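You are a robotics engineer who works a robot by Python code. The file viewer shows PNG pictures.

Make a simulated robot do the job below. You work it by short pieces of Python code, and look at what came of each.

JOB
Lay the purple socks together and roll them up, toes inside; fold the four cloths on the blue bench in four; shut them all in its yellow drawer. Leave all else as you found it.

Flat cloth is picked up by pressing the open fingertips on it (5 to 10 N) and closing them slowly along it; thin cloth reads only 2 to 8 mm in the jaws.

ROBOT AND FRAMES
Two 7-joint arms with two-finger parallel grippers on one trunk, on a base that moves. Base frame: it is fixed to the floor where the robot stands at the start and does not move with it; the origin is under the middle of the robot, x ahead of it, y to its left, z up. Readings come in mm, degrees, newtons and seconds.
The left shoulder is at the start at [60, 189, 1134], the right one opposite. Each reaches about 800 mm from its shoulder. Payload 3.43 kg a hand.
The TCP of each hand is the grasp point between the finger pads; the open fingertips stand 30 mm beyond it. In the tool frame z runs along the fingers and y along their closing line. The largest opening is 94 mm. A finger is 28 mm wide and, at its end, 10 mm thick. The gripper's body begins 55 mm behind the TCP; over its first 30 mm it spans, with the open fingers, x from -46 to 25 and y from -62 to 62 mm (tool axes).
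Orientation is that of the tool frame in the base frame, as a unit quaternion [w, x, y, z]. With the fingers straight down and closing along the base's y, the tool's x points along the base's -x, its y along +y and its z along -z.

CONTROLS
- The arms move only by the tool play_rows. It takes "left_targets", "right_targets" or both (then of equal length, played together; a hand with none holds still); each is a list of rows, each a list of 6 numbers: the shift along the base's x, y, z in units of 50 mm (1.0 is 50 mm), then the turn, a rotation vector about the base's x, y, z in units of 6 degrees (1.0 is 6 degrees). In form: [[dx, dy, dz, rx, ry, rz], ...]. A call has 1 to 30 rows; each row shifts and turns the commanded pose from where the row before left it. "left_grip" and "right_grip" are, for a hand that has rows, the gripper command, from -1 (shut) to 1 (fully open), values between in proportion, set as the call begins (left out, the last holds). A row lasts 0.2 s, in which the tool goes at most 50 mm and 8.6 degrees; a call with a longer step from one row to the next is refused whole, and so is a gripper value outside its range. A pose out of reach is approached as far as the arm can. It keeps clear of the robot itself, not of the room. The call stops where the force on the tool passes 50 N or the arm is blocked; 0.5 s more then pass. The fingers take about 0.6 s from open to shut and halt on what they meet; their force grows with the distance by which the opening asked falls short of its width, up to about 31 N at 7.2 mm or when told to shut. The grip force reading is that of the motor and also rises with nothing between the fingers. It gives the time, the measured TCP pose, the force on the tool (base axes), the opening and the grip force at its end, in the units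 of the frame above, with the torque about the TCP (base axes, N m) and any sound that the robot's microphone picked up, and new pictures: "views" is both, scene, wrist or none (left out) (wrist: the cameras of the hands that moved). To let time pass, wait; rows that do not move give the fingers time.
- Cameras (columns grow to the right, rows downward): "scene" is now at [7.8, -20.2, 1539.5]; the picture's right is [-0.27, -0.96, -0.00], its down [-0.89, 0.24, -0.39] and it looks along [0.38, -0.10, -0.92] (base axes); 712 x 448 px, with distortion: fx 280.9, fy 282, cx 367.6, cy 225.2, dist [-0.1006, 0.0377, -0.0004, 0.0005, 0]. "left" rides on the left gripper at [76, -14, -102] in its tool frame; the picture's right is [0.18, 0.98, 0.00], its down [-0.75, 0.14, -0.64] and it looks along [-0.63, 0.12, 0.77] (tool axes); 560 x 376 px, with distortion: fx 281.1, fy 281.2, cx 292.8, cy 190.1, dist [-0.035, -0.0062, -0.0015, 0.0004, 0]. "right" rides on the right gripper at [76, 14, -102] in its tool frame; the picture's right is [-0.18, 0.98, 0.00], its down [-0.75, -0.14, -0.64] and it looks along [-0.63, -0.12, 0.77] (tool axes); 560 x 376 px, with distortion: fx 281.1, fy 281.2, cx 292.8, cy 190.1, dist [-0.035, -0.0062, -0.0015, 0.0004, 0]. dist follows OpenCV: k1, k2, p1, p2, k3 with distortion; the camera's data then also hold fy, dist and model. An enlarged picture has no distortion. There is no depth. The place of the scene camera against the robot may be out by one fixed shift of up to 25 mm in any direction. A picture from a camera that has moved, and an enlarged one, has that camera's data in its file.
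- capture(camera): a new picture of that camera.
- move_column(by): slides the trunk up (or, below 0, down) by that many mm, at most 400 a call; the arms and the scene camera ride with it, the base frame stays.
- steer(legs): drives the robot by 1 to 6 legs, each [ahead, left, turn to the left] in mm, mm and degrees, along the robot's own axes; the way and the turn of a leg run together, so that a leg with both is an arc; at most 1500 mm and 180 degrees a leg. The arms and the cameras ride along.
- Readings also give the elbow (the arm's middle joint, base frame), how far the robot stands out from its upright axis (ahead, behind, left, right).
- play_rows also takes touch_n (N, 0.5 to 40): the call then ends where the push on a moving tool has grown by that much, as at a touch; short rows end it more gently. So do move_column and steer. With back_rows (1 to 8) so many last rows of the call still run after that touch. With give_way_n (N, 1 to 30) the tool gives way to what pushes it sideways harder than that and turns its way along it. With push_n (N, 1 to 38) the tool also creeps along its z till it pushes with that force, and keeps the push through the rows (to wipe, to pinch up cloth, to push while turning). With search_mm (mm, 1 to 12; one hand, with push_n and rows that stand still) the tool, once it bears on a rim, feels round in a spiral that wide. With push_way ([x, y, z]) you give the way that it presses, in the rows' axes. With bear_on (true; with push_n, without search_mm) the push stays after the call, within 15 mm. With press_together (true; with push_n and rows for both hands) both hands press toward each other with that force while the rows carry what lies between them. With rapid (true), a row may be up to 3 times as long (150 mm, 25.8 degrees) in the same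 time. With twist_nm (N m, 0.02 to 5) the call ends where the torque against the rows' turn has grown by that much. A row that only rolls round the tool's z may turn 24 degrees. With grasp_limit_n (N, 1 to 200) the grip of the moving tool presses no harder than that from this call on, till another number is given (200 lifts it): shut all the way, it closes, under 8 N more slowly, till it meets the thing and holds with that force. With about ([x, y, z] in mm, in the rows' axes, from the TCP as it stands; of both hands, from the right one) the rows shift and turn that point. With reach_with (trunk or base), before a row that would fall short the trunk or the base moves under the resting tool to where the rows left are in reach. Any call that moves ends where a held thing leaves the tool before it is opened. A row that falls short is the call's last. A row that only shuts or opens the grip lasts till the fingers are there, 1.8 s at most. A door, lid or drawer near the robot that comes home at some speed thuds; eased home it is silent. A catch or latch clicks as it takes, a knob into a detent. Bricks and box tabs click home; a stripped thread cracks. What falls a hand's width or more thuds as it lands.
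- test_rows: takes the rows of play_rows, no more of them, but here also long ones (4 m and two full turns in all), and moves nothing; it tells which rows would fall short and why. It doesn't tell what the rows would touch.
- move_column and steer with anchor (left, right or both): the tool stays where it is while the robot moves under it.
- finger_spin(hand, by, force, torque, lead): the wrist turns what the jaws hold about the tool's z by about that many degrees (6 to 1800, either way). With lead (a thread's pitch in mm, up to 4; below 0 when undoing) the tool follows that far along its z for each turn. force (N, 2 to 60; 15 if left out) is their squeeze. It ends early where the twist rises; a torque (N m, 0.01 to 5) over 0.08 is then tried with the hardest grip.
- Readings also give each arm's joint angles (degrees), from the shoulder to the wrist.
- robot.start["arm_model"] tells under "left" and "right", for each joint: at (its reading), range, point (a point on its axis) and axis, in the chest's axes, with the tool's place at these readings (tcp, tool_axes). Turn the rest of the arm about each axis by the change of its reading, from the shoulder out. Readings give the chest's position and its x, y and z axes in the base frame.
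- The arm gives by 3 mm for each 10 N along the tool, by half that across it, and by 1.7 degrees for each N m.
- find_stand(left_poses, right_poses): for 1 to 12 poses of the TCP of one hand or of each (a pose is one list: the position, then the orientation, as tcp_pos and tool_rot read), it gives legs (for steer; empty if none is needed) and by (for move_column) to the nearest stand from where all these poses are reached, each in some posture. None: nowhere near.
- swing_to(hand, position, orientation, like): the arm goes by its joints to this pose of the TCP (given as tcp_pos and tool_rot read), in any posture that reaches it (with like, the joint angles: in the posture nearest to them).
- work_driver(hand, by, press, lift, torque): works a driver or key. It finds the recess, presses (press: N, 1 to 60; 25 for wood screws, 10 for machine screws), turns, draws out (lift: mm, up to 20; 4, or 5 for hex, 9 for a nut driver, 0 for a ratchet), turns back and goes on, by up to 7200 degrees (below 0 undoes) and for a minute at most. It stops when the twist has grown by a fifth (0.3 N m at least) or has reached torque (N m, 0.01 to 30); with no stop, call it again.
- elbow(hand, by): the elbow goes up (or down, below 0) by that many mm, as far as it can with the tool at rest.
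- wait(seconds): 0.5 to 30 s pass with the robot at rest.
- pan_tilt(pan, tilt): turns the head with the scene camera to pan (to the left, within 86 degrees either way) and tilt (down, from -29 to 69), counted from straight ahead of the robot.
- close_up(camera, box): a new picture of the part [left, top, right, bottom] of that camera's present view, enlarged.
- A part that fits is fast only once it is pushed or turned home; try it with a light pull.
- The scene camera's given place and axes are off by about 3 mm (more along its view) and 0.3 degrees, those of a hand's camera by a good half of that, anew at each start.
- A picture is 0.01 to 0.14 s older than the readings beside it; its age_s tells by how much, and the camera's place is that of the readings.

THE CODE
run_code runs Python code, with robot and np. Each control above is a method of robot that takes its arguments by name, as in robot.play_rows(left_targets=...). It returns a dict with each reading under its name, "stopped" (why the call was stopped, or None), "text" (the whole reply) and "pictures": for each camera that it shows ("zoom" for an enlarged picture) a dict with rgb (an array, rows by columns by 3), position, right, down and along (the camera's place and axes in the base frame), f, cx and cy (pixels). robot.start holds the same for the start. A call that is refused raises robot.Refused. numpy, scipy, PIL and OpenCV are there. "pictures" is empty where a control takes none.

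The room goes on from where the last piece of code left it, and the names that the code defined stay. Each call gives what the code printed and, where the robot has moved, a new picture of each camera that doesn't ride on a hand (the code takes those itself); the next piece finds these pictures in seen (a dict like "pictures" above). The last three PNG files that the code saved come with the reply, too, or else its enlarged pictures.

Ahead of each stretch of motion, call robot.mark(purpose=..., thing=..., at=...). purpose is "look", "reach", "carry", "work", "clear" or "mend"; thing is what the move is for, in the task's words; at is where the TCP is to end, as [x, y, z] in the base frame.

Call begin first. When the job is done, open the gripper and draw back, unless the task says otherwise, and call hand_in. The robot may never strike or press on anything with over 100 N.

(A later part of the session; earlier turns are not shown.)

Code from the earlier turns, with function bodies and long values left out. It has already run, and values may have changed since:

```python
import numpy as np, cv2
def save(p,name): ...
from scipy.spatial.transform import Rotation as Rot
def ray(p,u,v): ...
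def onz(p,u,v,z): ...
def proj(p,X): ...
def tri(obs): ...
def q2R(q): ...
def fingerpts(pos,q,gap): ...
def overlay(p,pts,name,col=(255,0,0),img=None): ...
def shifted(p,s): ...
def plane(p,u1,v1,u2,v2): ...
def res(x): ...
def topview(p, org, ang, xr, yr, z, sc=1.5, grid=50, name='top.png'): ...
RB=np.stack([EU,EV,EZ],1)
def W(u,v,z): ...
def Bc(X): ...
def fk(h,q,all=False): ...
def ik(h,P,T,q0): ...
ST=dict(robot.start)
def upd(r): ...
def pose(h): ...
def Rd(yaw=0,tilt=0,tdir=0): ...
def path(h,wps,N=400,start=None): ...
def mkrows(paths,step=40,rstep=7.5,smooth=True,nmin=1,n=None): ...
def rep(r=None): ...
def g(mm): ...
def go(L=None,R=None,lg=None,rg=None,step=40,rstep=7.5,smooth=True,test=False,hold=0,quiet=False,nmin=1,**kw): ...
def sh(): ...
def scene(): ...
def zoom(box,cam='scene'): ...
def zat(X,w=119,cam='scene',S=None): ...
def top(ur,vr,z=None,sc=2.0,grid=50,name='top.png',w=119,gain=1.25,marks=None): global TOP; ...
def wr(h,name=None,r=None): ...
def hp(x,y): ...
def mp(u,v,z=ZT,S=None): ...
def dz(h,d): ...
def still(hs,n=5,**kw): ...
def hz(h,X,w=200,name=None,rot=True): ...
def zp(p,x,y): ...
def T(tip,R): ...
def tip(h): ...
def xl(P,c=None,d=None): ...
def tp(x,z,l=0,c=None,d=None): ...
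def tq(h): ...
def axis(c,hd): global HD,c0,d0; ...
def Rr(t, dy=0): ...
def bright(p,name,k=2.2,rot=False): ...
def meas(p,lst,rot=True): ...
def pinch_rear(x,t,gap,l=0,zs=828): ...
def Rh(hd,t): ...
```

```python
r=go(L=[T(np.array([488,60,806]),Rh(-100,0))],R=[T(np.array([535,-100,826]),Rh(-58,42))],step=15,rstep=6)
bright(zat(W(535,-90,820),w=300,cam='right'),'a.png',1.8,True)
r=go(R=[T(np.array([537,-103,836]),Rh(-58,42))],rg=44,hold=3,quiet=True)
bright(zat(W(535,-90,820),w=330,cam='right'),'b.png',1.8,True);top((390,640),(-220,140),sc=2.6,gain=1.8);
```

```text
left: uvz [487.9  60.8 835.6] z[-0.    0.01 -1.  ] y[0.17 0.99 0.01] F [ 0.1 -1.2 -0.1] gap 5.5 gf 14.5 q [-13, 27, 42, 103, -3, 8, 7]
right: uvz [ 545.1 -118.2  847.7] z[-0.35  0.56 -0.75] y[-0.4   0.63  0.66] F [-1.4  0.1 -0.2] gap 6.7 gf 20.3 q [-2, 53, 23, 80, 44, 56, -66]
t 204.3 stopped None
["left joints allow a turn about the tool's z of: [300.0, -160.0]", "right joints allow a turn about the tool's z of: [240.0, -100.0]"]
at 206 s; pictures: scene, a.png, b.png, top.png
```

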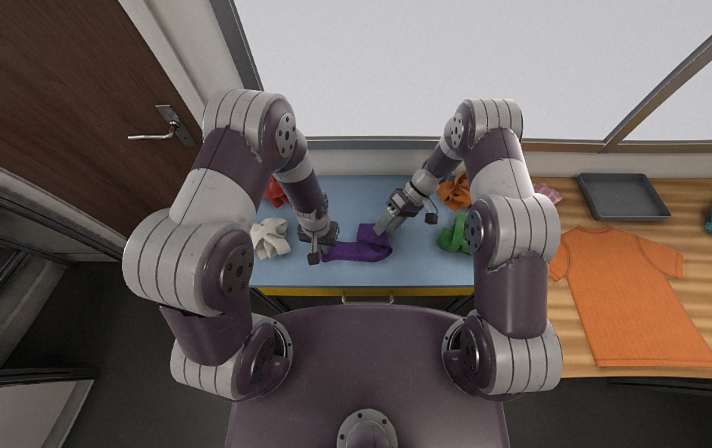

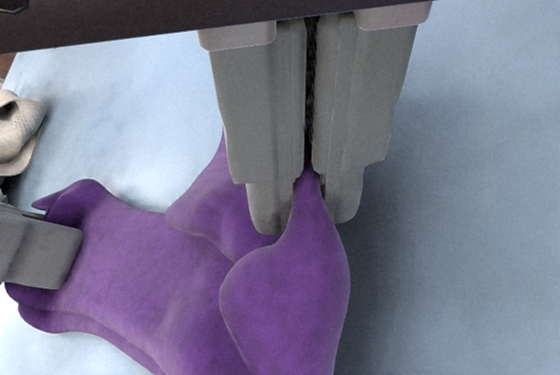

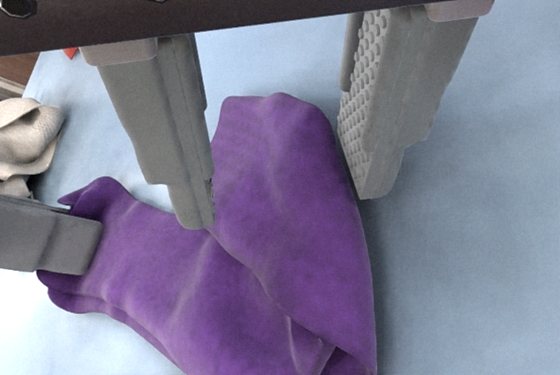

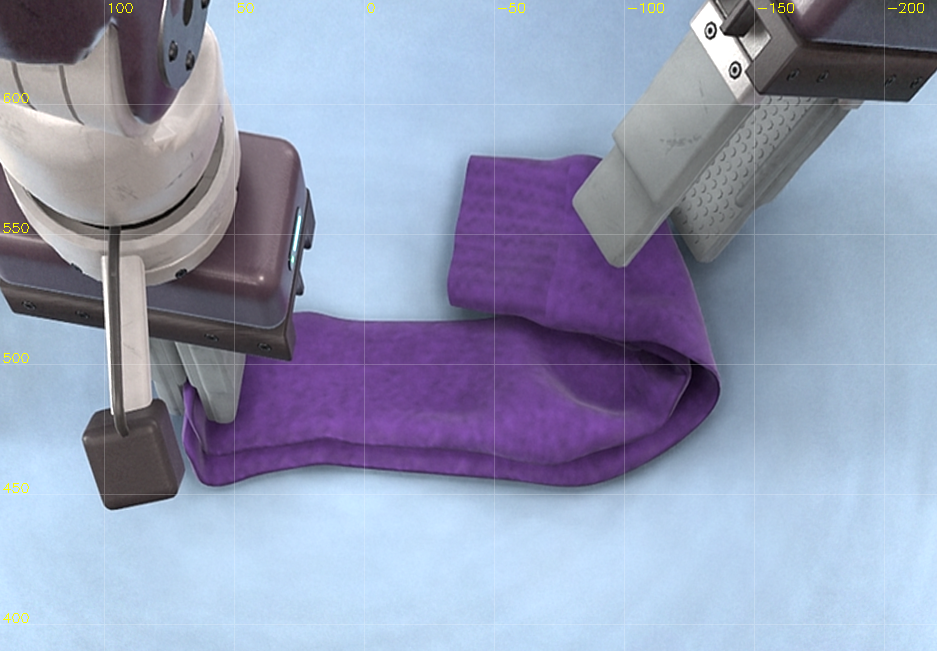

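```python
cT=tip('left').copy()
axis((553,-37),-84)
robot.mark(purpose='mend',thing='purple socks',at=T(tp(13,806,0),Rr(-5))[0].tolist())
Lw=[T(np.array([488,64,811]),Rh(-100,-20)),T(np.array([488,64,812]),Rh(-100,-30))]
Rw=[T(np.array([548,-85,850]),Rh(-72,20)),T(tp(13,826,0),Rr(-5))]
go(L=Lw,R=Rw,test=True)
r=go(L=Lw,R=Rw,rg=36,step=25)
rz=zat(W(*tp(15,806,0)),w=240,cam='right');bright(rz,'a.png',1.8,True)
```

```text
8 every row is in reach
left: uvz [490.9  79.5 837.7] z[-0.09 -0.49 -0.86] y[ 0.15  0.85 -0.5 ] F [-0.3 -0.3 -0.2] gap 5.3 gf 14.5 q [9, 20, 65, 79, 50, 38, -66]
right: uvz [554.4 -46.9 856.7] z[ 0.01 -0.08 -1.  ] y[-0.11  0.99 -0.08] F [-0.  -0.2 -0.5] gap 35.7 gf 0.1 q [-31, 52, 6, 98, -10, 27, 34]
t 207.8 stopped None
["left joints allow a turn about the tool's z of: [120.0, -260.0]", "right joints allow a turn about the tool's z of: [130.0, -200.0]"]
at 209 s; pictures: scene, a.png
```

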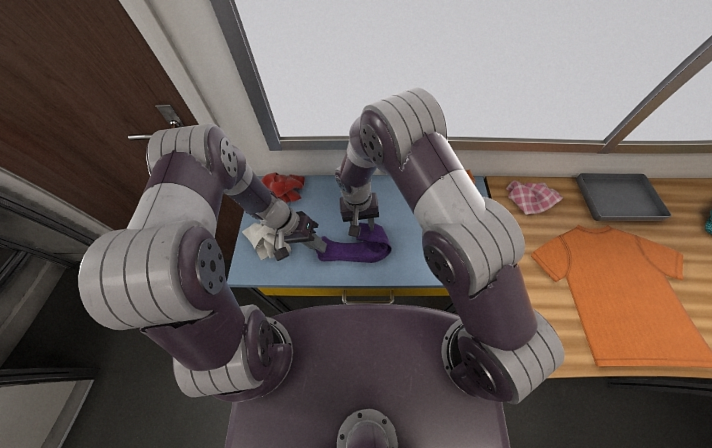

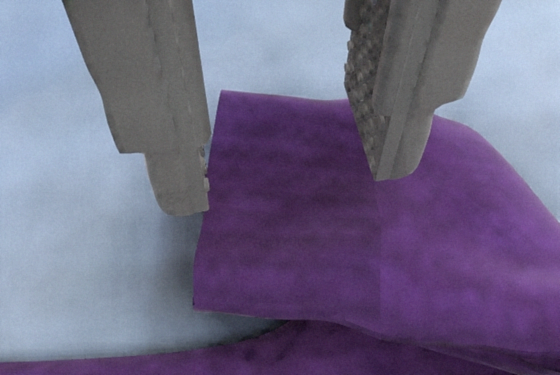

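```python
meas(rz,[('edge far',(221,92),810),('edge near',(194,306),810),('edge mid',(203,215),814)])
r=go(R=[T(tp(13,800,-3),Rr(-6))],step=6,touch_n=3,quiet=True)
r=still(['right'],3,push_n=7,quiet=True);tq('right');print(tip('right'))
bright(zat(W(*tp(15,806,0)),w=240,cam='right'),'a.png',1.8,True)
r=still(['right'],6,push_n=7,rg=0,grasp_limit_n=15);tq('right');print(tip('right'))
bright(zat(W(*tp(15,806,0)),w=240,cam='right'),'b.png',1.8,True)
```

```text
edge far [582. -37. 810.] [ 3.4 28.3]
edge near [524. -30. 810.] [ -9.9 -28.4]
edge mid [543. -32. 814.] [-5.8 -9.3]
right tool F [-0.4 -1.6 -5.3] T [-0.13   0.094 -0.019] load at y 24.7
[552.92417521 -49.91916217 810.75088863]
left: uvz [490.8  79.8 837.7] z[-0.09 -0.5  -0.86] y[ 0.15  0.85 -0.5 ] F [-0.2 -0.5 -0.2] gap 5.3 gf 14.4 q [9, 20, 65, 79, 50, 38, -66]
right: uvz [552.8 -47.  839.7] z[ 0.01 -0.1  -0.99] y[-0.1   0.99 -0.1 ] F [-0.5  1.2  6.5] gap 5.5 gf 16.7 q [-32, 54, 7, 96, -12, 26, 37]
t 217.8 stopped None
["right joints allow a turn about the tool's z of: [130.0, -210.0]"]
right tool F [ 0.3  0.6 -6.6] T [-0.037  0.136  0.017] load at y 5.6
[553.21120869 -50.01416494 809.85135016]
at 219 s; pictures: scene, a.png, b.png
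```

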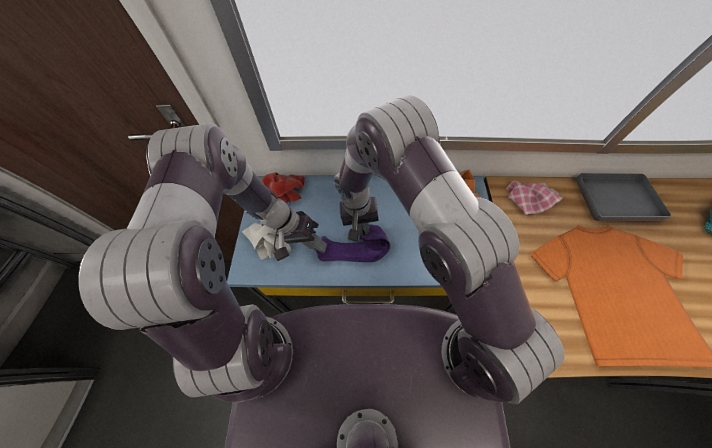

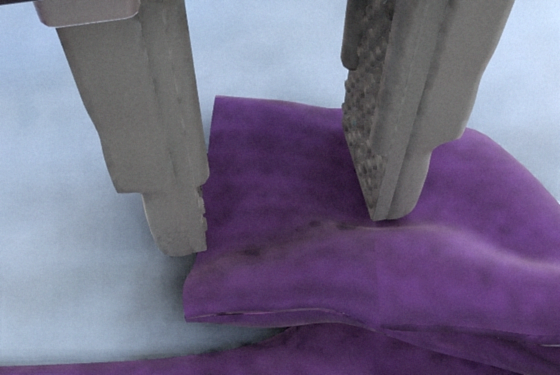

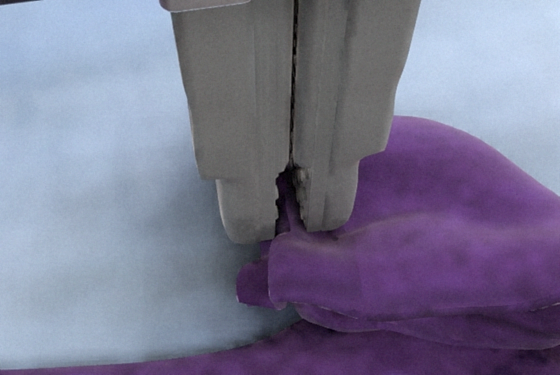

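```python
wp=[T(np.array([553,-56,835]),Rh(-82,3)),T(np.array([565,-100,868]),Rh(-68,15)),T(np.array([585,-150,850]),Rh(-56,25)),T(np.array([594,-172,820]),Rh(-50,26))]
go(R=wp,test=True)
r=go(R=wp,step=22)
bright(zat(W(570,-150,812),w=340,cam='right'),'a.png',1.8,True);top((390,680),(-260,140),sc=2.4,gain=1.8);
```

```text
7 every row is in reach
left: uvz [491.2  79.  838.1] z[-0.09 -0.49 -0.86] y[ 0.15  0.85 -0.5 ] F [ 0.3 -1.3 -0.1] gap 5.3 gf 14.3 q [9, 20, 66, 79, 50, 38, -66]
right: uvz [ 601.8 -183.5  844.1] z[-0.28  0.34 -0.9 ] y[-0.57  0.69  0.44] F [-0.9  0.7  0.4] gap 5.1 gf 15.5 q [0, 61, 7, 81, 26, 51, -60]
t 222.9 stopped None
["right joints allow a turn about the tool's z of: [230.0, -110.0]"]
at 223 s; pictures: scene, a.png, top.png
```

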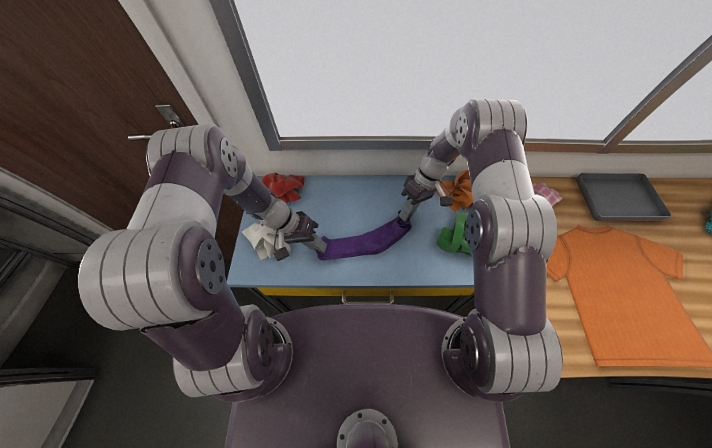

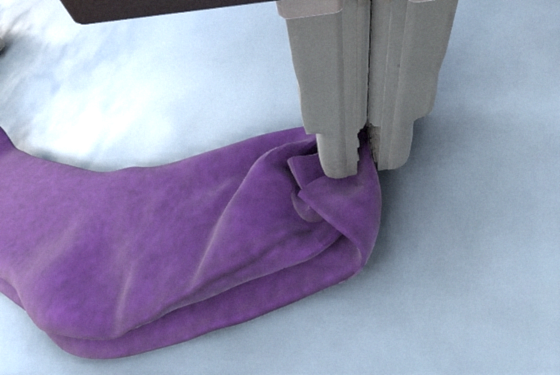

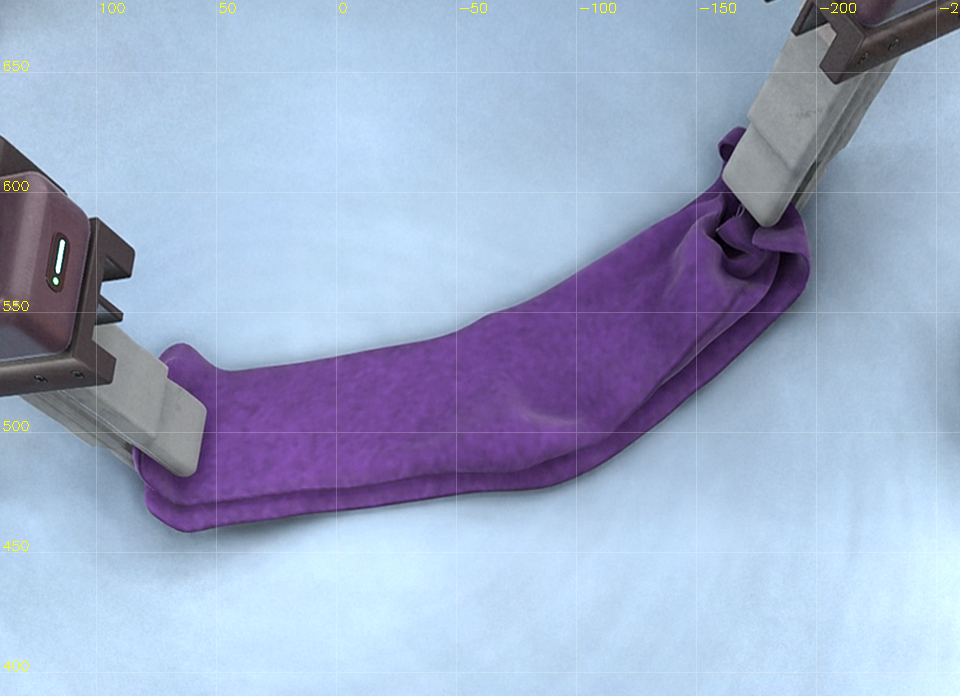

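```python
r=go(R=[T(np.array([594,-172,817]),Rh(-50,22))],step=10,quiet=True)
r=go(R=[T(np.array([596,-175,824]),Rh(-50,22))],rg=34,hold=3,quiet=True)
r=go(R=[T(np.array([600,-182,858]),Rh(-52,18)),T(np.array([500,-215,905]),Rh(-90,0))],step=35)
top((390,680),(-260,140),sc=2.4,gain=1.8);
```

```text
left: uvz [490.5  79.5 837.9] z[-0.09 -0.49 -0.87] y[ 0.15  0.85 -0.5 ] F [-0.3 -0.3 -0.6] gap 5.3 gf 14.2 q [9, 20, 65, 79, 50, 38, -66]
right: uvz [ 499.8 -214.6  935.7] z[ 0.    0.01 -1.  ] y[0.01 1.   0.01] F [-0.4  0.7 -0.4] gap 34.2 gf 0.1 q [-6, 24, 14, 123, 2, 18, 5]
t 226.4 stopped None
["right joints allow a turn about the tool's z of: [160.0, -180.0]"]
at 226 s; pictures: scene, top.png
```

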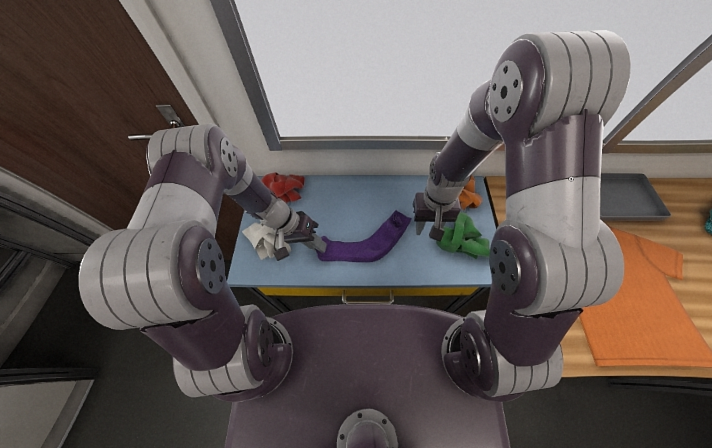

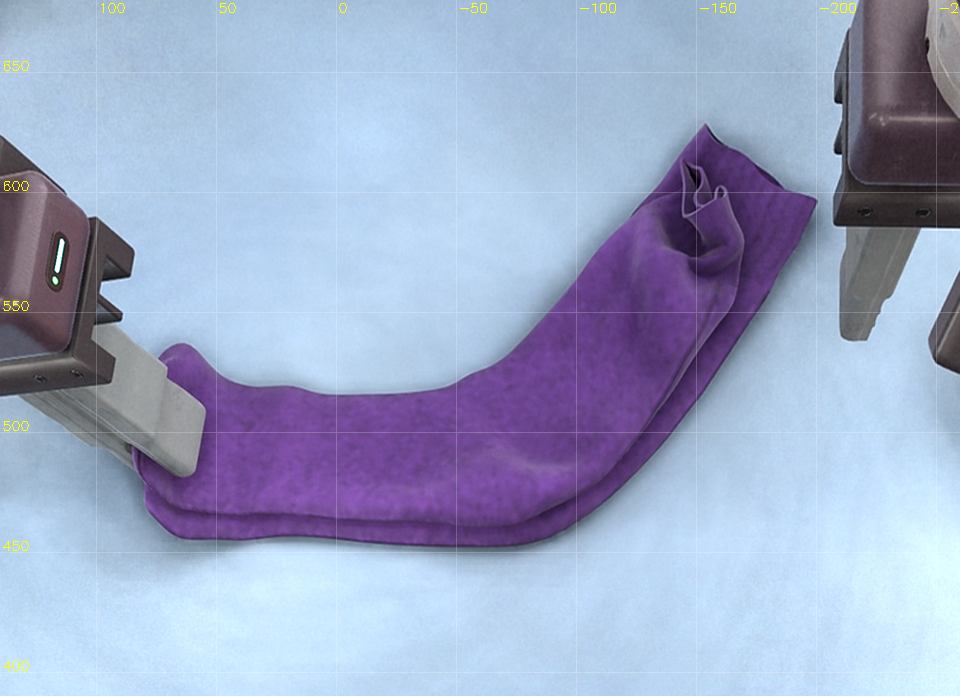

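```python
axis((562,-133),-36)
wp=[T(tp(-5,835,0),Rr(0)),T(tp(2,812,0),Rr(0)),T(tp(35,811,0),Rr(0)),T(tp(62,811.5,0),Rr(0)),T(tp(72,840,0),Rr(0)),T(np.array([540,-215,900]),Rh(-80,0))]
r=go(R=wp,rg=0,step=18)
top((390,680),(-260,140),sc=2.4,gain=1.8);
```

```text
left: uvz [491.1  79.2 837.6] z[-0.09 -0.49 -0.87] y[ 0.15  0.85 -0.5 ] F [ 0.2 -0.3 -0.3] gap 5.3 gf 13.6 q [9, 20, 65, 79, 50, 38, -66]
right: uvz [ 540.  -215.1  929.1] z[ 0.   -0.01 -1.  ] y[-0.18  0.98 -0.01] F [ 0.2  0.2 -0.4] gap 0.0 gf 13.7 q [-6, 29, 15, 113, -1, 23, -3]
t 230.9 stopped None
["right joints allow a turn about the tool's z of: [170.0, -170.0]"]
at 231 s; pictures: scene, top.png
```

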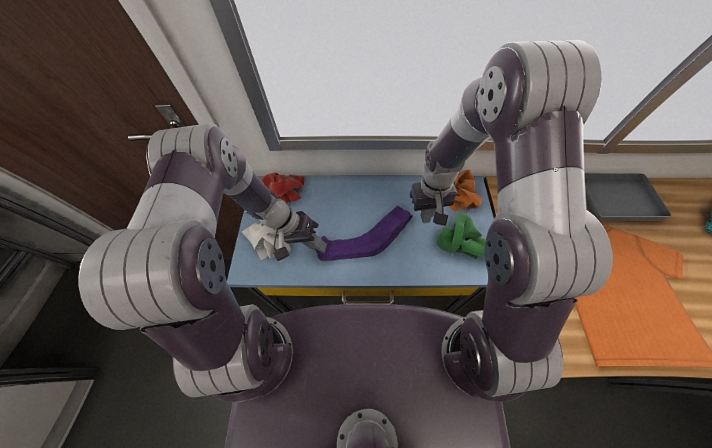

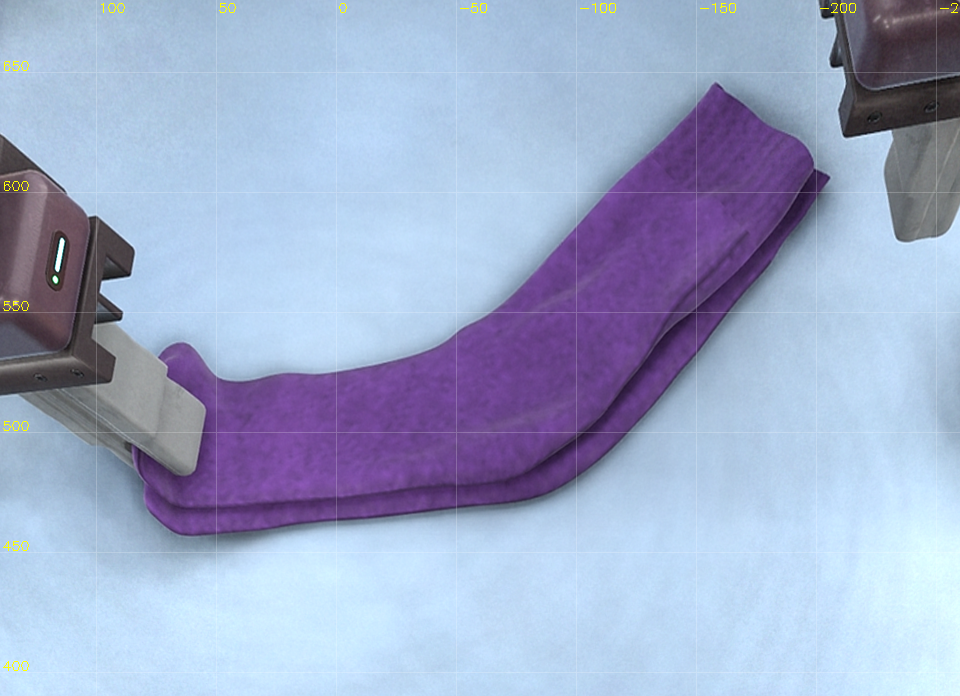

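```python
axis((488,64),-85)
robot.mark(purpose='work',thing='purple socks',at=T(tp(64,812),Rr(38))[0].tolist())
wp=[T(tp(4,820),Rr(-12)),T(tp(20,834),Rr(10)),T(tp(46,830),Rr(30)),T(tp(66,813),Rr(38))]
go(L=wp,test=True)
r=go(L=wp,step=14,rstep=7)
lz=zat(W(*tp(50,808)),w=260,cam='left');bright(lz,'a.png',1.8,True);bright(zat(W(*tp(50,808)),w=60),'z.png',2)
```

```text
10 left hand would fall short: row 10 (row 10: the arm would meet the other arm; short by 10.0 mm and 2.0 degrees; the last pose is in reach with the trunk moved by -100.0 mm; with reach_with the robot looks for a place from which the rows are in reach)
left: uvz [493.8 -13.4 845. ] z[-0.05  0.57 -0.82] y[-0.07  0.81  0.58] F [ 0.1 -0.1  0.1] gap 5.1 gf 13.5 q [-40, 54, 16, 92, -33, 50, 73]
right: uvz [ 539.7 -215.8  929. ] z[-0.   -0.01 -1.  ] y[-0.18  0.98 -0.01] F [ 0.1  0.  -0.4] gap 0.0 gf 14.0 q [-6, 30, 14, 113, -1, 23, -3]
t 234.0 stopped None
['left hand out of reach, approached as far as the arm can: row 12 (row 12: the arm would meet the other arm; short by 11.0 mm and 3.0 degrees)', "left joints allow a turn about the tool's z of: [240.0, -100.0]"]
at 234 s; pictures: scene, a.png, z.png
```

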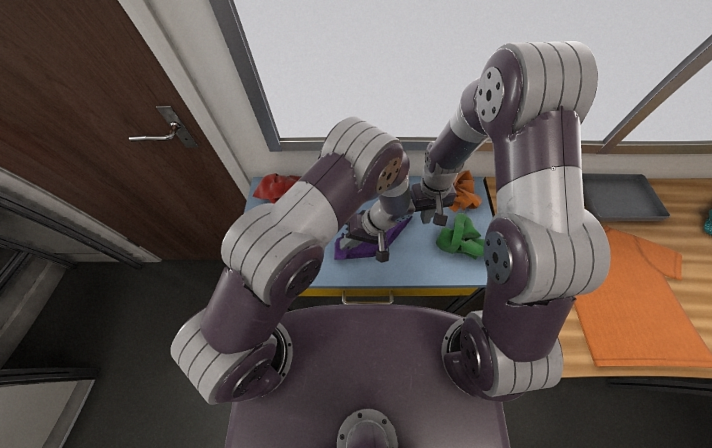

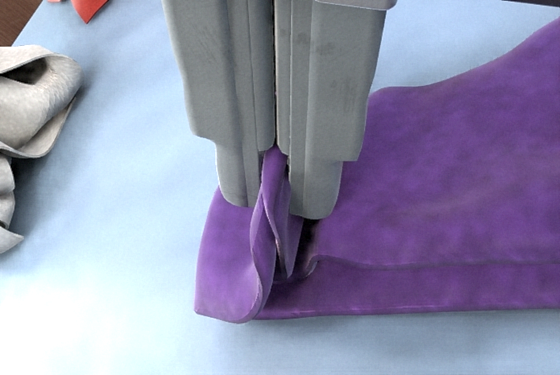

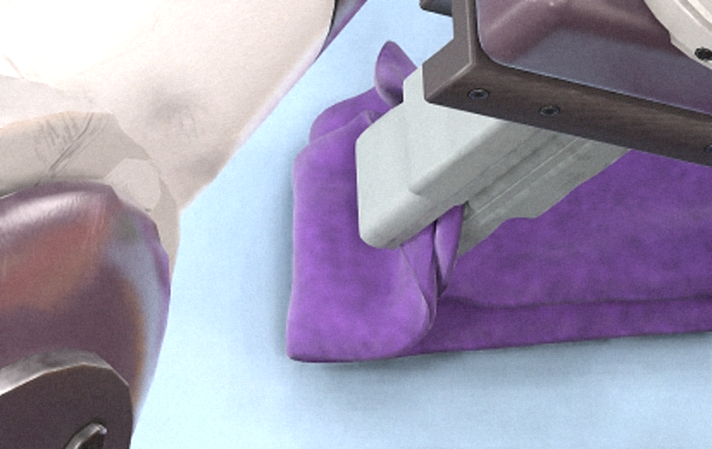

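```python
r=go(L=[T(tp(68,811),Rr(26))],step=8,quiet=True)
r=go(L=[T(tp(76,814),Rr(14))],lg=32,hold=2,rstep=4,quiet=True)
bright(zat(W(*tp(60,808)),w=280,cam='left'),'b.png',1.8,True)
r=go(L=[T(tp(74,848),Rr(5)),T(tp(10,858),Rr(-25))],step=25)
lz=zat(W(*tp(55,808)),w=260,cam='left');bright(lz,'a.png',1.8,True);top((430,580),(-80,100),sc=4,gain=1.8,grid=25);
```

```text
left: uvz [487.6  67.2 884.9] z[ 0.04 -0.43 -0.9 ] y[-0.08  0.9  -0.43] F [-0.1 -0.4 -0.3] gap 32.1 gf 0.1 q [5, 10, 56, 99, 62, 29, -59]
right: uvz [ 540.1 -215.5  929. ] z[-0.   -0.01 -1.  ] y[-0.18  0.98 -0.01] F [ 0.1 -0.5 -0.3] gap 0.0 gf 14.2 q [-6, 28, 15, 113, -1, 24, -4]
t 238.7 stopped None
["left joints allow a turn about the tool's z of: [130.0, -250.0]"]
at 239 s; pictures: scene, b.png, a.png, top.png
```

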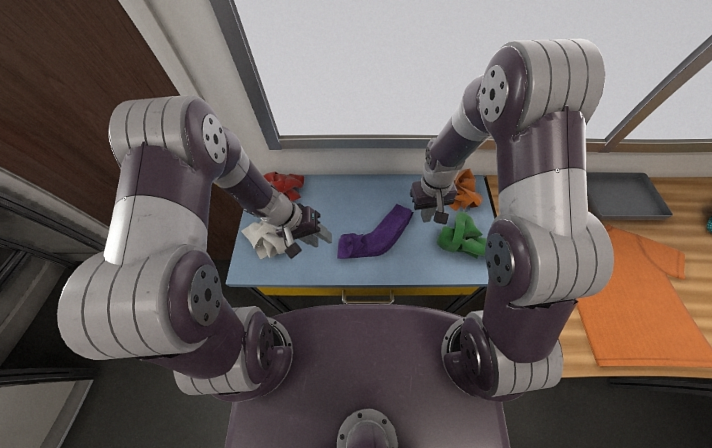

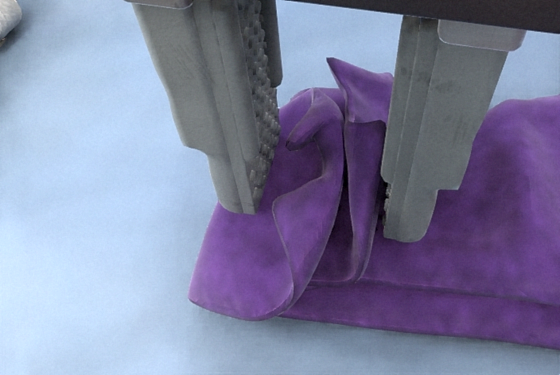

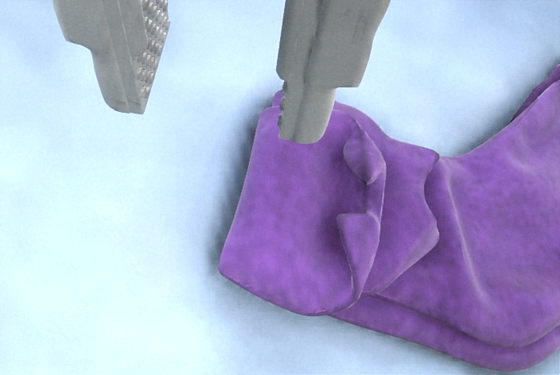

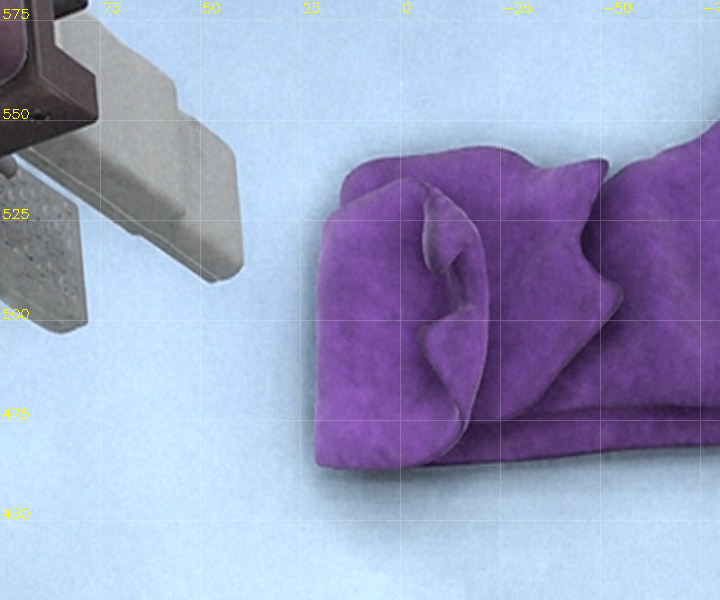

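```python
axis((501,24),-87)
robot.mark(purpose='work',thing='purple socks',at=T(tp(42,810),Rr(0))[0].tolist())
Lw=[T(np.array([490,125,870]),Rh(-87,-35))]
Rw=[T(np.array([510,-90,870]),Rh(-87,0)),T(tp(42,835),Rr(0)),T(tp(42,810),Rr(0))]
go(L=Lw*3,R=Rw,test=True)
r=go(L=Lw*3,R=Rw,lg=0,rg=85,step=25)
rz=zat(W(*tp(42,810)),w=330,cam='right');bright(rz,'a.png',1.8,True);bright(zat(W(*tp(42,805)),w=200,cam='left'),'left.png',1.8,True)
```

```text
6 every row is in reach
left: uvz [488.9 141.6 894.6] z[ 0.03 -0.57 -0.82] y[-0.05  0.82 -0.57] F [-0.2 -0.5 -0.4] gap 0.9 gf 0.1 q [24, 16, 53, 94, 51, 44, -66]
right: uvz [502.5 -17.5 840.4] z[-0. -0. -1.] y[-0.05  1.   -0.  ] F [-0.3  0.4  0.2] gap 84.5 gf 0.1 q [-36, 45, 18, 99, 0, 19, 34]
t 241.8 stopped None
["left joints allow a turn about the tool's z of: [120.0, -250.0]", "right joints allow a turn about the tool's z of: [140.0, -200.0]"]
at 242 s; pictures: scene, a.png, left.png
```

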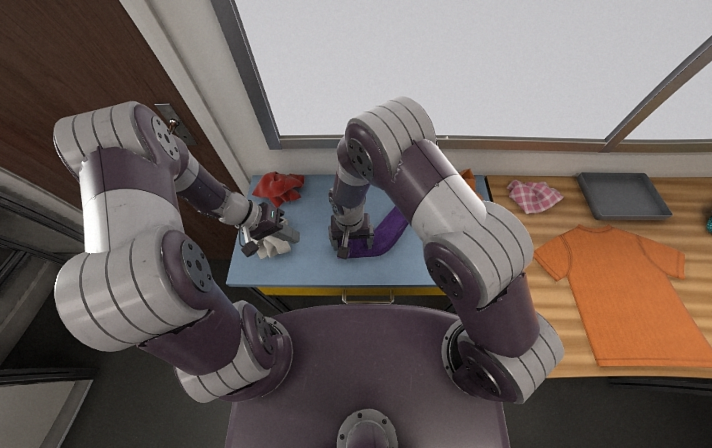

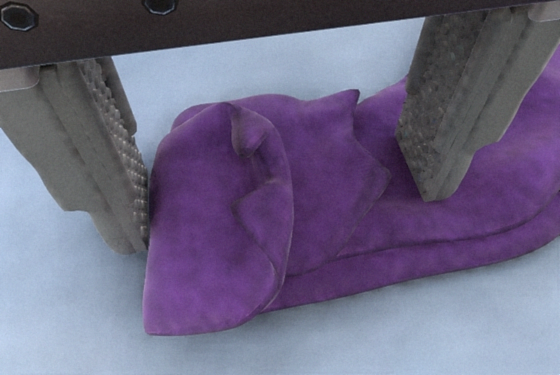

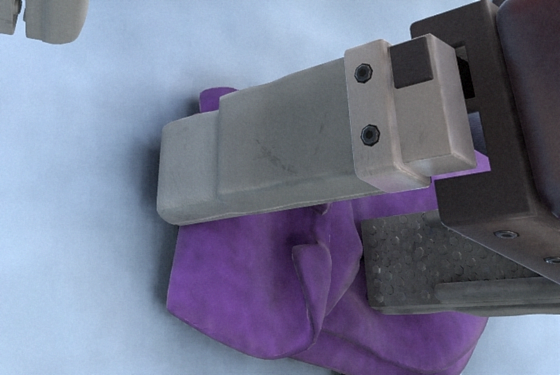

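```python
r=go(R=[T(tp(42,809.2),Rr(0))],step=5,quiet=True);print(tip('right'),ST['right_contact_force'])
r=go(R=[T(tp(33,809.2),Rr(0))],rg=66,step=10,hold=1,quiet=True)
r=go(R=[T(tp(24,809.2),Rr(0))],rg=46,step=10,hold=1,quiet=True);print(tip('right'),ST['right_contact_force'],ST['right_finger_gap'])
bright(zat(W(*tp(25,812)),w=260,cam='right'),'a.png',1.8,True);bright(zat(W(*tp(25,808)),w=200,cam='left'),'left.png',1.8,True)
```

```text
[503.69781821 -17.84838512 809.30029995] [-0.3, 0.0, 0.8]
[ 5.01955616e+02 -1.19763131e-01  8.09800060e+02] [0.5, -0.1, 0.7] 46.0
at 245 s; pictures: scene, a.png, left.png
```

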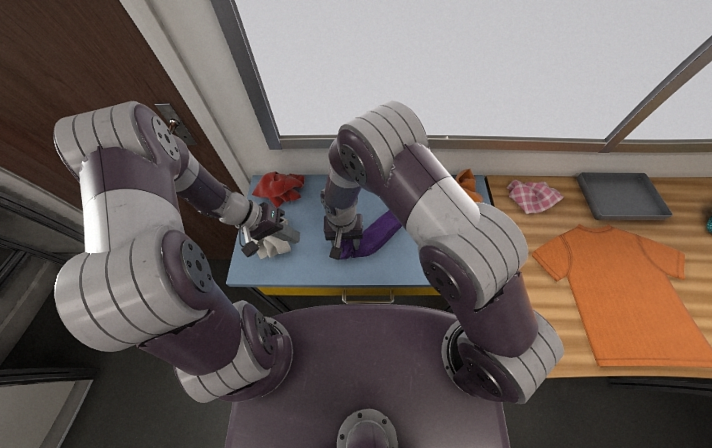

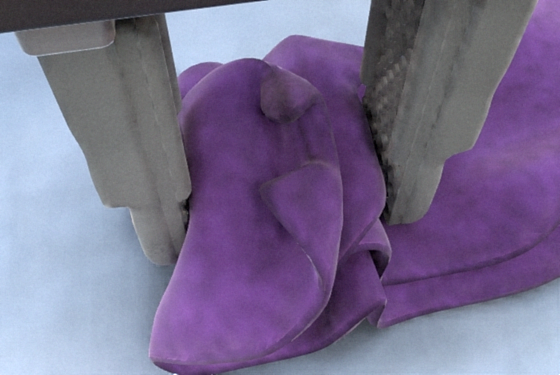

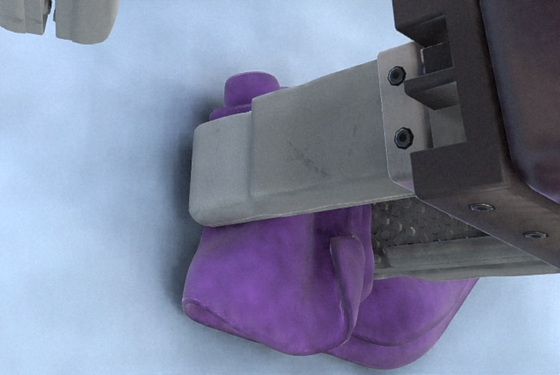

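```python
r=go(R=[T(tp(14,810),Rr(0))],rg=0,grasp_limit_n=12,step=4,hold=3)
bright(zat(W(*tp(18,815)),w=260,cam='right'),'a.png',1.8,True);bright(zat(W(*tp(20,810)),w=200,cam='left'),'left.png',1.8,True);top((430,660),(-180,80),sc=3,gain=1.8);
```

```text
left: uvz [488.9 141.4 894.4] z[ 0.03 -0.57 -0.82] y[-0.05  0.82 -0.57] F [-0.4 -0.3 -0.4] gap 0.9 gf 0.0 q [24, 16, 53, 94, 51, 44, -66]
right: uvz [502.1  10.8 839.9] z[ 0. -0. -1.] y[-0.05  1.   -0.  ] F [ 0.3 -0.5  1.6] gap 16.3 gf 3.1 q [-40, 47, 16, 95, 0, 21, 37]
t 246.4 stopped None
["right joints allow a turn about the tool's z of: [130.0, -210.0]"]
at 247 s; pictures: scene, a.png, left.png, top.png
```

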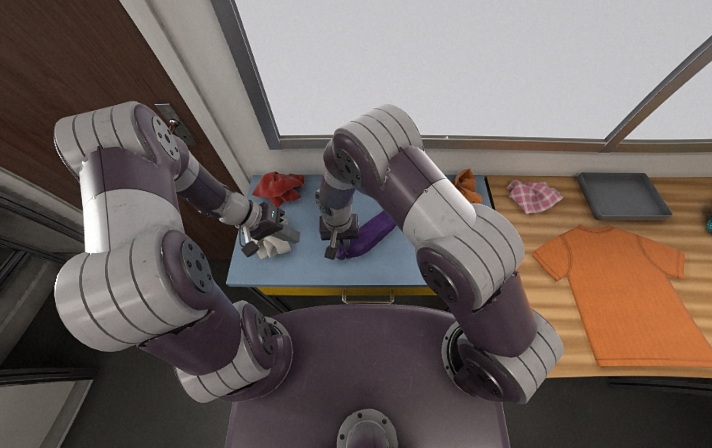

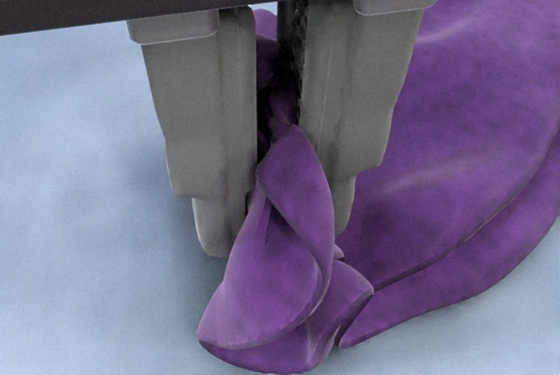

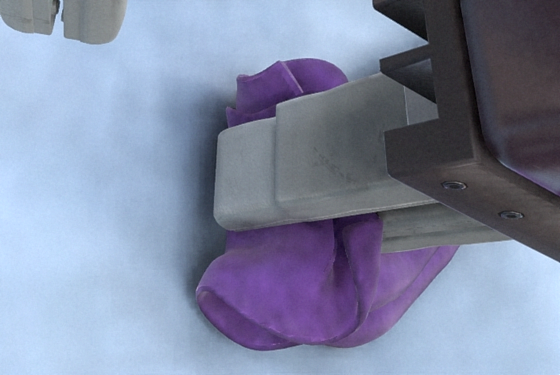

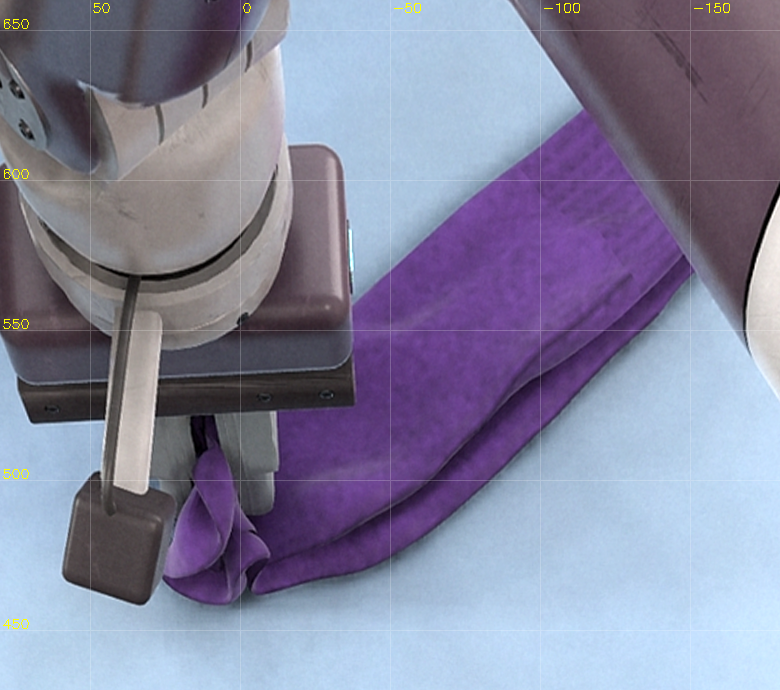

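```python
def chest():
    return np.array(ST['chest position'],float),np.array(ST['chest axes'],float).T
def IK(h,P,R,q0):
    c,A=chest();return ik(h,A.T@(np.array(P)-c),A.T@R.as_matrix(),np.array(q0,float))
def FK(h,q):
    c,A=chest();P,Tm,pts=fk(h,q,True);return c+A@P,Rot.from_matrix(A@Tm),(pts@A.T+c)
def quat(R):
    x,y,z,w=R.as_quat();return [w,x,y,z]
def Rax(zdir,xdir):
    z=np.array(zdir,float);z/=np.linalg.norm(z);x=np.array(xdir,float);x-=z*(x@z);x/=np.linalg.norm(x)
    return Rot.from_matrix(RB@np.stack([x,np.cross(z,x),z],1))
P,R,_=FK('left',ST['left_joint angles']);print(Bc(P),Bc(pose('left')[0]))
RLh=Rax([0,-1,0],[0,0,1])
for roll in(0,10,20):
  for z in (960,1010):
    Rk=RLh*Rot.from_euler('z',roll,degrees=True)
    q,e=IK('left',W(450,20,z),Rk,[15,0,40,135,-90,-90,165]);print(roll,z,q.round(),round(e,1))
q,e=IK('right',*T(np.array([450,-30,995]),Rh(-177,0)),[-40,20,20,110,0,30,120]);print(q.round(),e)
print(ST['right_finger_gap'],ST['right_finger_force'],ST['chest position'])
```

```text
[488.35822419 142.40880192 895.43333463] [488.86648801 141.432305   894.4       ]
0 960 [  20.   49.   31.  108. -110.  -87.  172.] 0.0
0 1010 [  20.   55.    3.  131. -110.  -87.  172.] 0.0
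10 960 [  20.   43.   42.  101. -110.  -88.  165.] 0.0
10 1010 [  20.   32.   41.  108. -110.  -89.  169.] 0.0
20 960 [  20.   42.   43.  100. -110.  -88.  155.] 0.0
20 1010 [  20.   32.   42.  107. -110.  -90.  159.] 0.0
[-40.  12.  16. 112.   0.  40. 126.] 0.0004183872458441791
16.3 3.1 [101.9, -100.9, 1135.3]
at 247 s; pictures: none, as the robot has not moved
```

```python
wp=[T(np.array([505,0,850]),Rh(-90,0)),T(np.array([500,-35,930]),Rh(-125,2)),T(np.array([455,-40,995]),Rh(-180,8))]
go(R=wp,test=True)
r=go(R=wp,rg=0,grasp_limit_n=15,step=28)
bright(zat(W(455,-40,960),w=400,cam='right'),'a.png',1.8,True);bright(zat(W(455,-40,940),w=140),'z.png',2)
```

```text
14 every row is in reach
left: uvz [488.7 141.3 894.5] z[ 0.03 -0.57 -0.82] y[-0.05  0.82 -0.57] F [-0.2 -0.2 -0.2] gap 0.9 gf 0.0 q [24, 16, 53, 93, 51, 44, -66]
right: uvz [ 450.2  -40.7 1024.5] z[ 0.14 -0.   -0.99] y[0.99 0.   0.14] F [-0.1  0.3 -0.5] gap 11.2 gf 12.8 q [-42, 9, 14, 120, -11, 31, 141]
t 250.1 stopped None
["right joints allow a turn about the tool's z of: [30.0, -310.0]"]
at 252 s; pictures: scene, a.png, z.png
```

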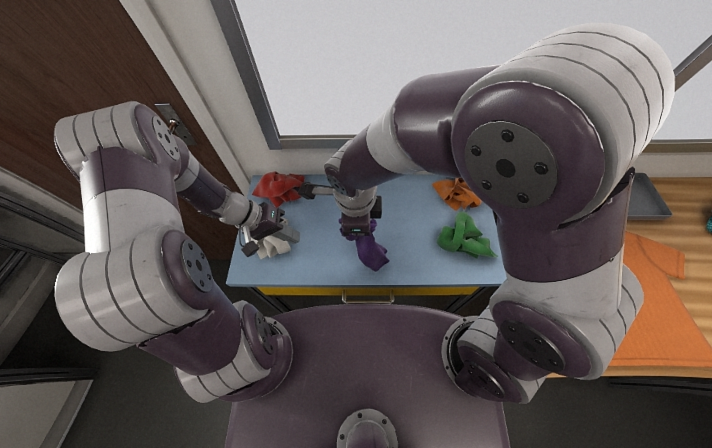

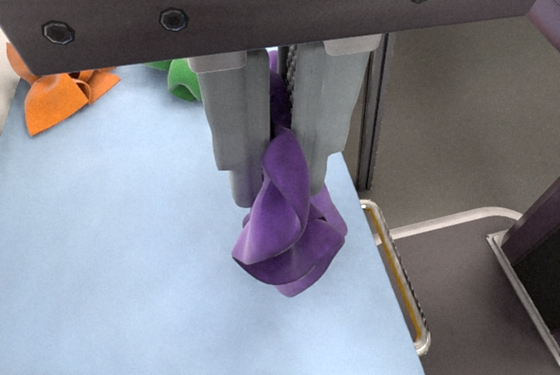

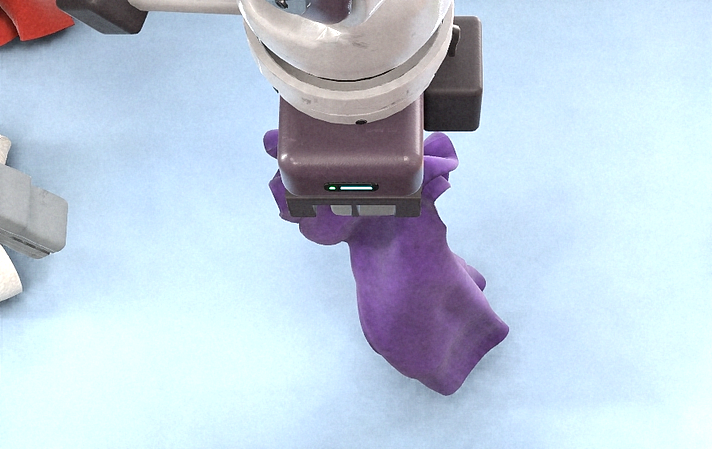

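```python
RLh=Rax([0,-1,0],[0,0,1])*Rot.from_euler('z',9,degrees=True)
Pn=W(452,85,1012)
q1,e=IK('left',Pn,RLh,[25,25,40,115,-115,-90,165]);print(q1.round(),e)
q0=np.array(ST['left_joint angles'])
for s in np.linspace(0,1,9):
    P,R,pts=FK('left',q0+(q1-q0)*s);print(round(s,2),Bc(P+R.as_matrix()[:,2]*30).round(),Bc(P+R.as_matrix()@[90,-14,-102]).round())
```

```text
[  31.   43.   25.  112. -121.  -90.  172.] 0.0039375550921431106
0.0 [489. 125. 871.] [395. 184. 987.]
0.12 [470. 202. 831.] [392. 201. 972.]
0.25 [491. 269. 817.] [409. 216. 944.]
0.38 [540. 298. 821.] [441. 221. 922.]
0.5 [592. 279. 838.] [477. 205. 922.]
0.62 [619. 219. 865.] [492. 172. 951.]
0.75 [601. 141. 902.] [ 478.  149. 1005.]
0.88 [539.  78. 951.] [ 456.  157. 1063.]
1.0 [ 452.   55. 1012.] [ 452.  187. 1103.]
at 252 s; pictures: none, as the robot has not moved
```

```python
r=go(L=[T(np.array([440,170,1010]),Rh(-120,-15))],lg=56,step=45)
RLh=Rax([0,-1,0],[0,0,1])*Rot.from_euler('z',14,degrees=True)
Pn=W(452,85,1012)
q1,e=IK('left',Pn,RLh,[25,20,35,125,-115,-90,165]);print(q1.round(),e)
q0=np.array(ST['left_joint angles'])
for s in np.linspace(0,1,9):
    P,R,pts=FK('left',q0+(q1-q0)*s);print(round(s,2),Bc(P+R.as_matrix()[:,2]*30).round(),Bc(P+R.as_matrix()@[90,-14,-102]).round())
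r=upd(robot.swing_to(hand='left',position=Pn.tolist(),orientation=quat(RLh),like=q1.tolist()));rep(r)
lz=zat(W(452,-10,1000),w=330,cam='left');bright(lz,'left.png',1.8,False)
```

```text
left: uvz [ 443.5  176.6 1039.9] z[-0.12 -0.22 -0.97] y[ 0.49  0.84 -0.25] F [-0.2 -0.3 -0.4] gap 56.4 gf 0.1 q [18, -3, 30, 114, 12, 52, -57]
right: uvz [ 449.9  -41.1 1024.7] z[ 0.14 -0.   -0.99] y[ 0.99 -0.    0.14] F [ 0.3  0.1 -0.3] gap 11.2 gf 13.2 q [-42, 6, 20, 116, -11, 31, 141]
t 254.4 stopped None
["left joints allow a turn about the tool's z of: [110.0, -230.0]"]
[  31.   39.   33.  106. -121.  -91.  168.] 0.0009595848672844199
0.0 [ 439.  171. 1012.] [ 371.  234. 1142.]
0.12 [478. 245. 978.] [ 386.  245. 1109.]
0.25 [531. 290. 960.] [ 415.  251. 1064.]
0.38 [584. 293. 949.] [ 451.  243. 1024.]
0.5 [620. 258. 940.] [ 479.  213. 1001.]
0.62 [626. 195. 935.] [ 483.  173. 1005.]
0.75 [593. 126. 942.] [ 465.  148. 1036.]
0.88 [529.  73. 968.] [ 445.  155. 1076.]
1.0 [ 452.   55. 1012.] [ 444.  187. 1103.]
left: uvz [ 452.5   85.2 1011.5] z[ 0. -1. -0.] y[-0.97  0.   -0.24] F [-0.4 -0.1  0. ] gap 56.4 gf 0.1 q [32, 41, 29, 108, -122, -91, 167]
right: uvz [ 451.   -39.9 1024.1] z[ 0.14 -0.   -0.99] y[ 0.99 -0.    0.14] F [ 0.2  0.2 -0.4] gap 11.2 gf 13.3 q [-42, 5, 23, 114, -11, 32, 141]
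t 258.5 stopped None
at 258 s; pictures: scene, left.png
```

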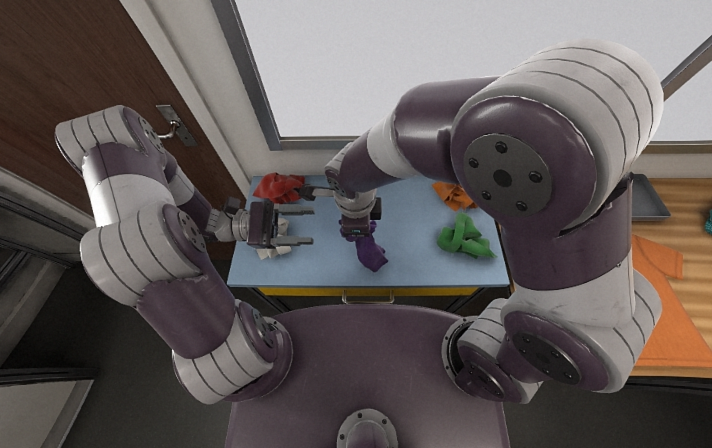

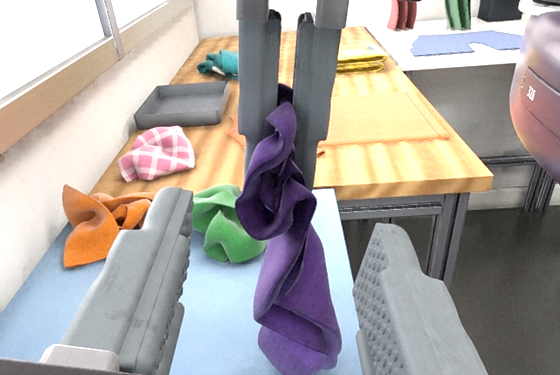

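```python
def onv(p,x,y,v):
    o,d=ray(p,x,y);o=Bc(o);d=Bc(d);return (o+d*(v-o[1])/d[1]).round(1)
print('right tip',tip('right'))
for nm,xy,v in[('top',(283,102),-5),('left',(238,205),0),('right',(316,205),0),('bottom',(262,240),0),('finger tip L',(250,205),-26),('finger R',(312,195),-26)]: print(nm,onv(lz,*xy,v))
bright(zat(W(452,-5,1005),w=130,cam='left'),'left.png',1.7,False)
```

```text
right tip [455.30129201 -39.99404394 994.40451863]
top [ 448.7   -5.  1038.5]
left [470.5   0.  999. ]
right [436.4   0.  997. ]
bottom [461.4   0.  981. ]
finger tip L [467.7 -26.  986.2]
finger R [436.8 -26.  989.8]
at 258 s; pictures: left.png
```

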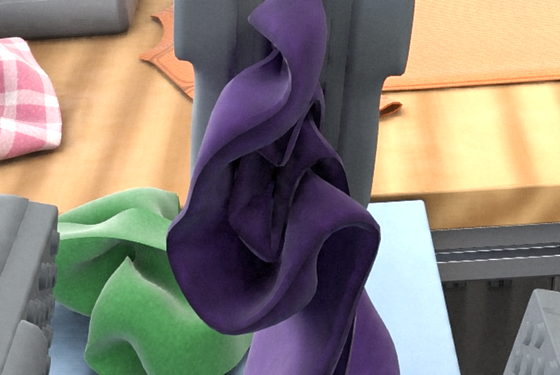

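```python
robot.mark(purpose='reach',thing='purple socks',at=W(452.5,9,1005).tolist())
r=go(L=[(W(452.5,45,1005),None)],step=25,quiet=True)
r=go(L=[(W(452.5,9,1005),None)],step=6,touch_n=3)
bright(zat(W(452,-15,1005),w=220,cam='left'),'a.png',1.7,False)
r=still(['left'],6,lg=0,grasp_limit_n=20)
bright(zat(W(452,-15,1005),w=220,cam='left'),'b.png',1.7,False);bright(zat(W(452,-15,1005),w=260,cam='right'),'c.png',1.7,True)
```

```text
left: uvz [ 452.2    9.3 1006. ] z[-0. -1. -0.] y[-0.97  0.   -0.24] F [-0.3 -0.  -0.1] gap 56.4 gf 0.0 q [18, 38, 32, 114, -108, -88, 162]
right: uvz [ 451.   -40.5 1024.1] z[ 0.14 -0.   -0.99] y[ 0.99 -0.    0.14] F [-0.   0.4 -0.6] gap 11.2 gf 12.5 q [-42, 4, 23, 114, -10, 33, 141]
t 261.5 stopped None
["left joints allow a turn about the tool's z of: [350.0, -10.0]"]
left: uvz [ 452.1    9.4 1005.6] z[-0. -1. -0.] y[-0.97  0.   -0.24] F [-1.5  0.8 -0.1] gap 8.4 gf 19.9 q [18, 38, 32, 114, -108, -89, 162]
right: uvz [ 451.2  -40.7 1024.2] z[ 0.14 -0.   -0.99] y[ 0.99 -0.    0.14] F [ 1.5 -0.7  0. ] gap 11.4 gf 13.0 q [-42, 4, 23, 114, -10, 33, 141]
t 265.2 stopped None
["left joints allow a turn about the tool's z of: [350.0, -10.0]"]
at 265 s; pictures: scene, a.png, b.png, c.png
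```

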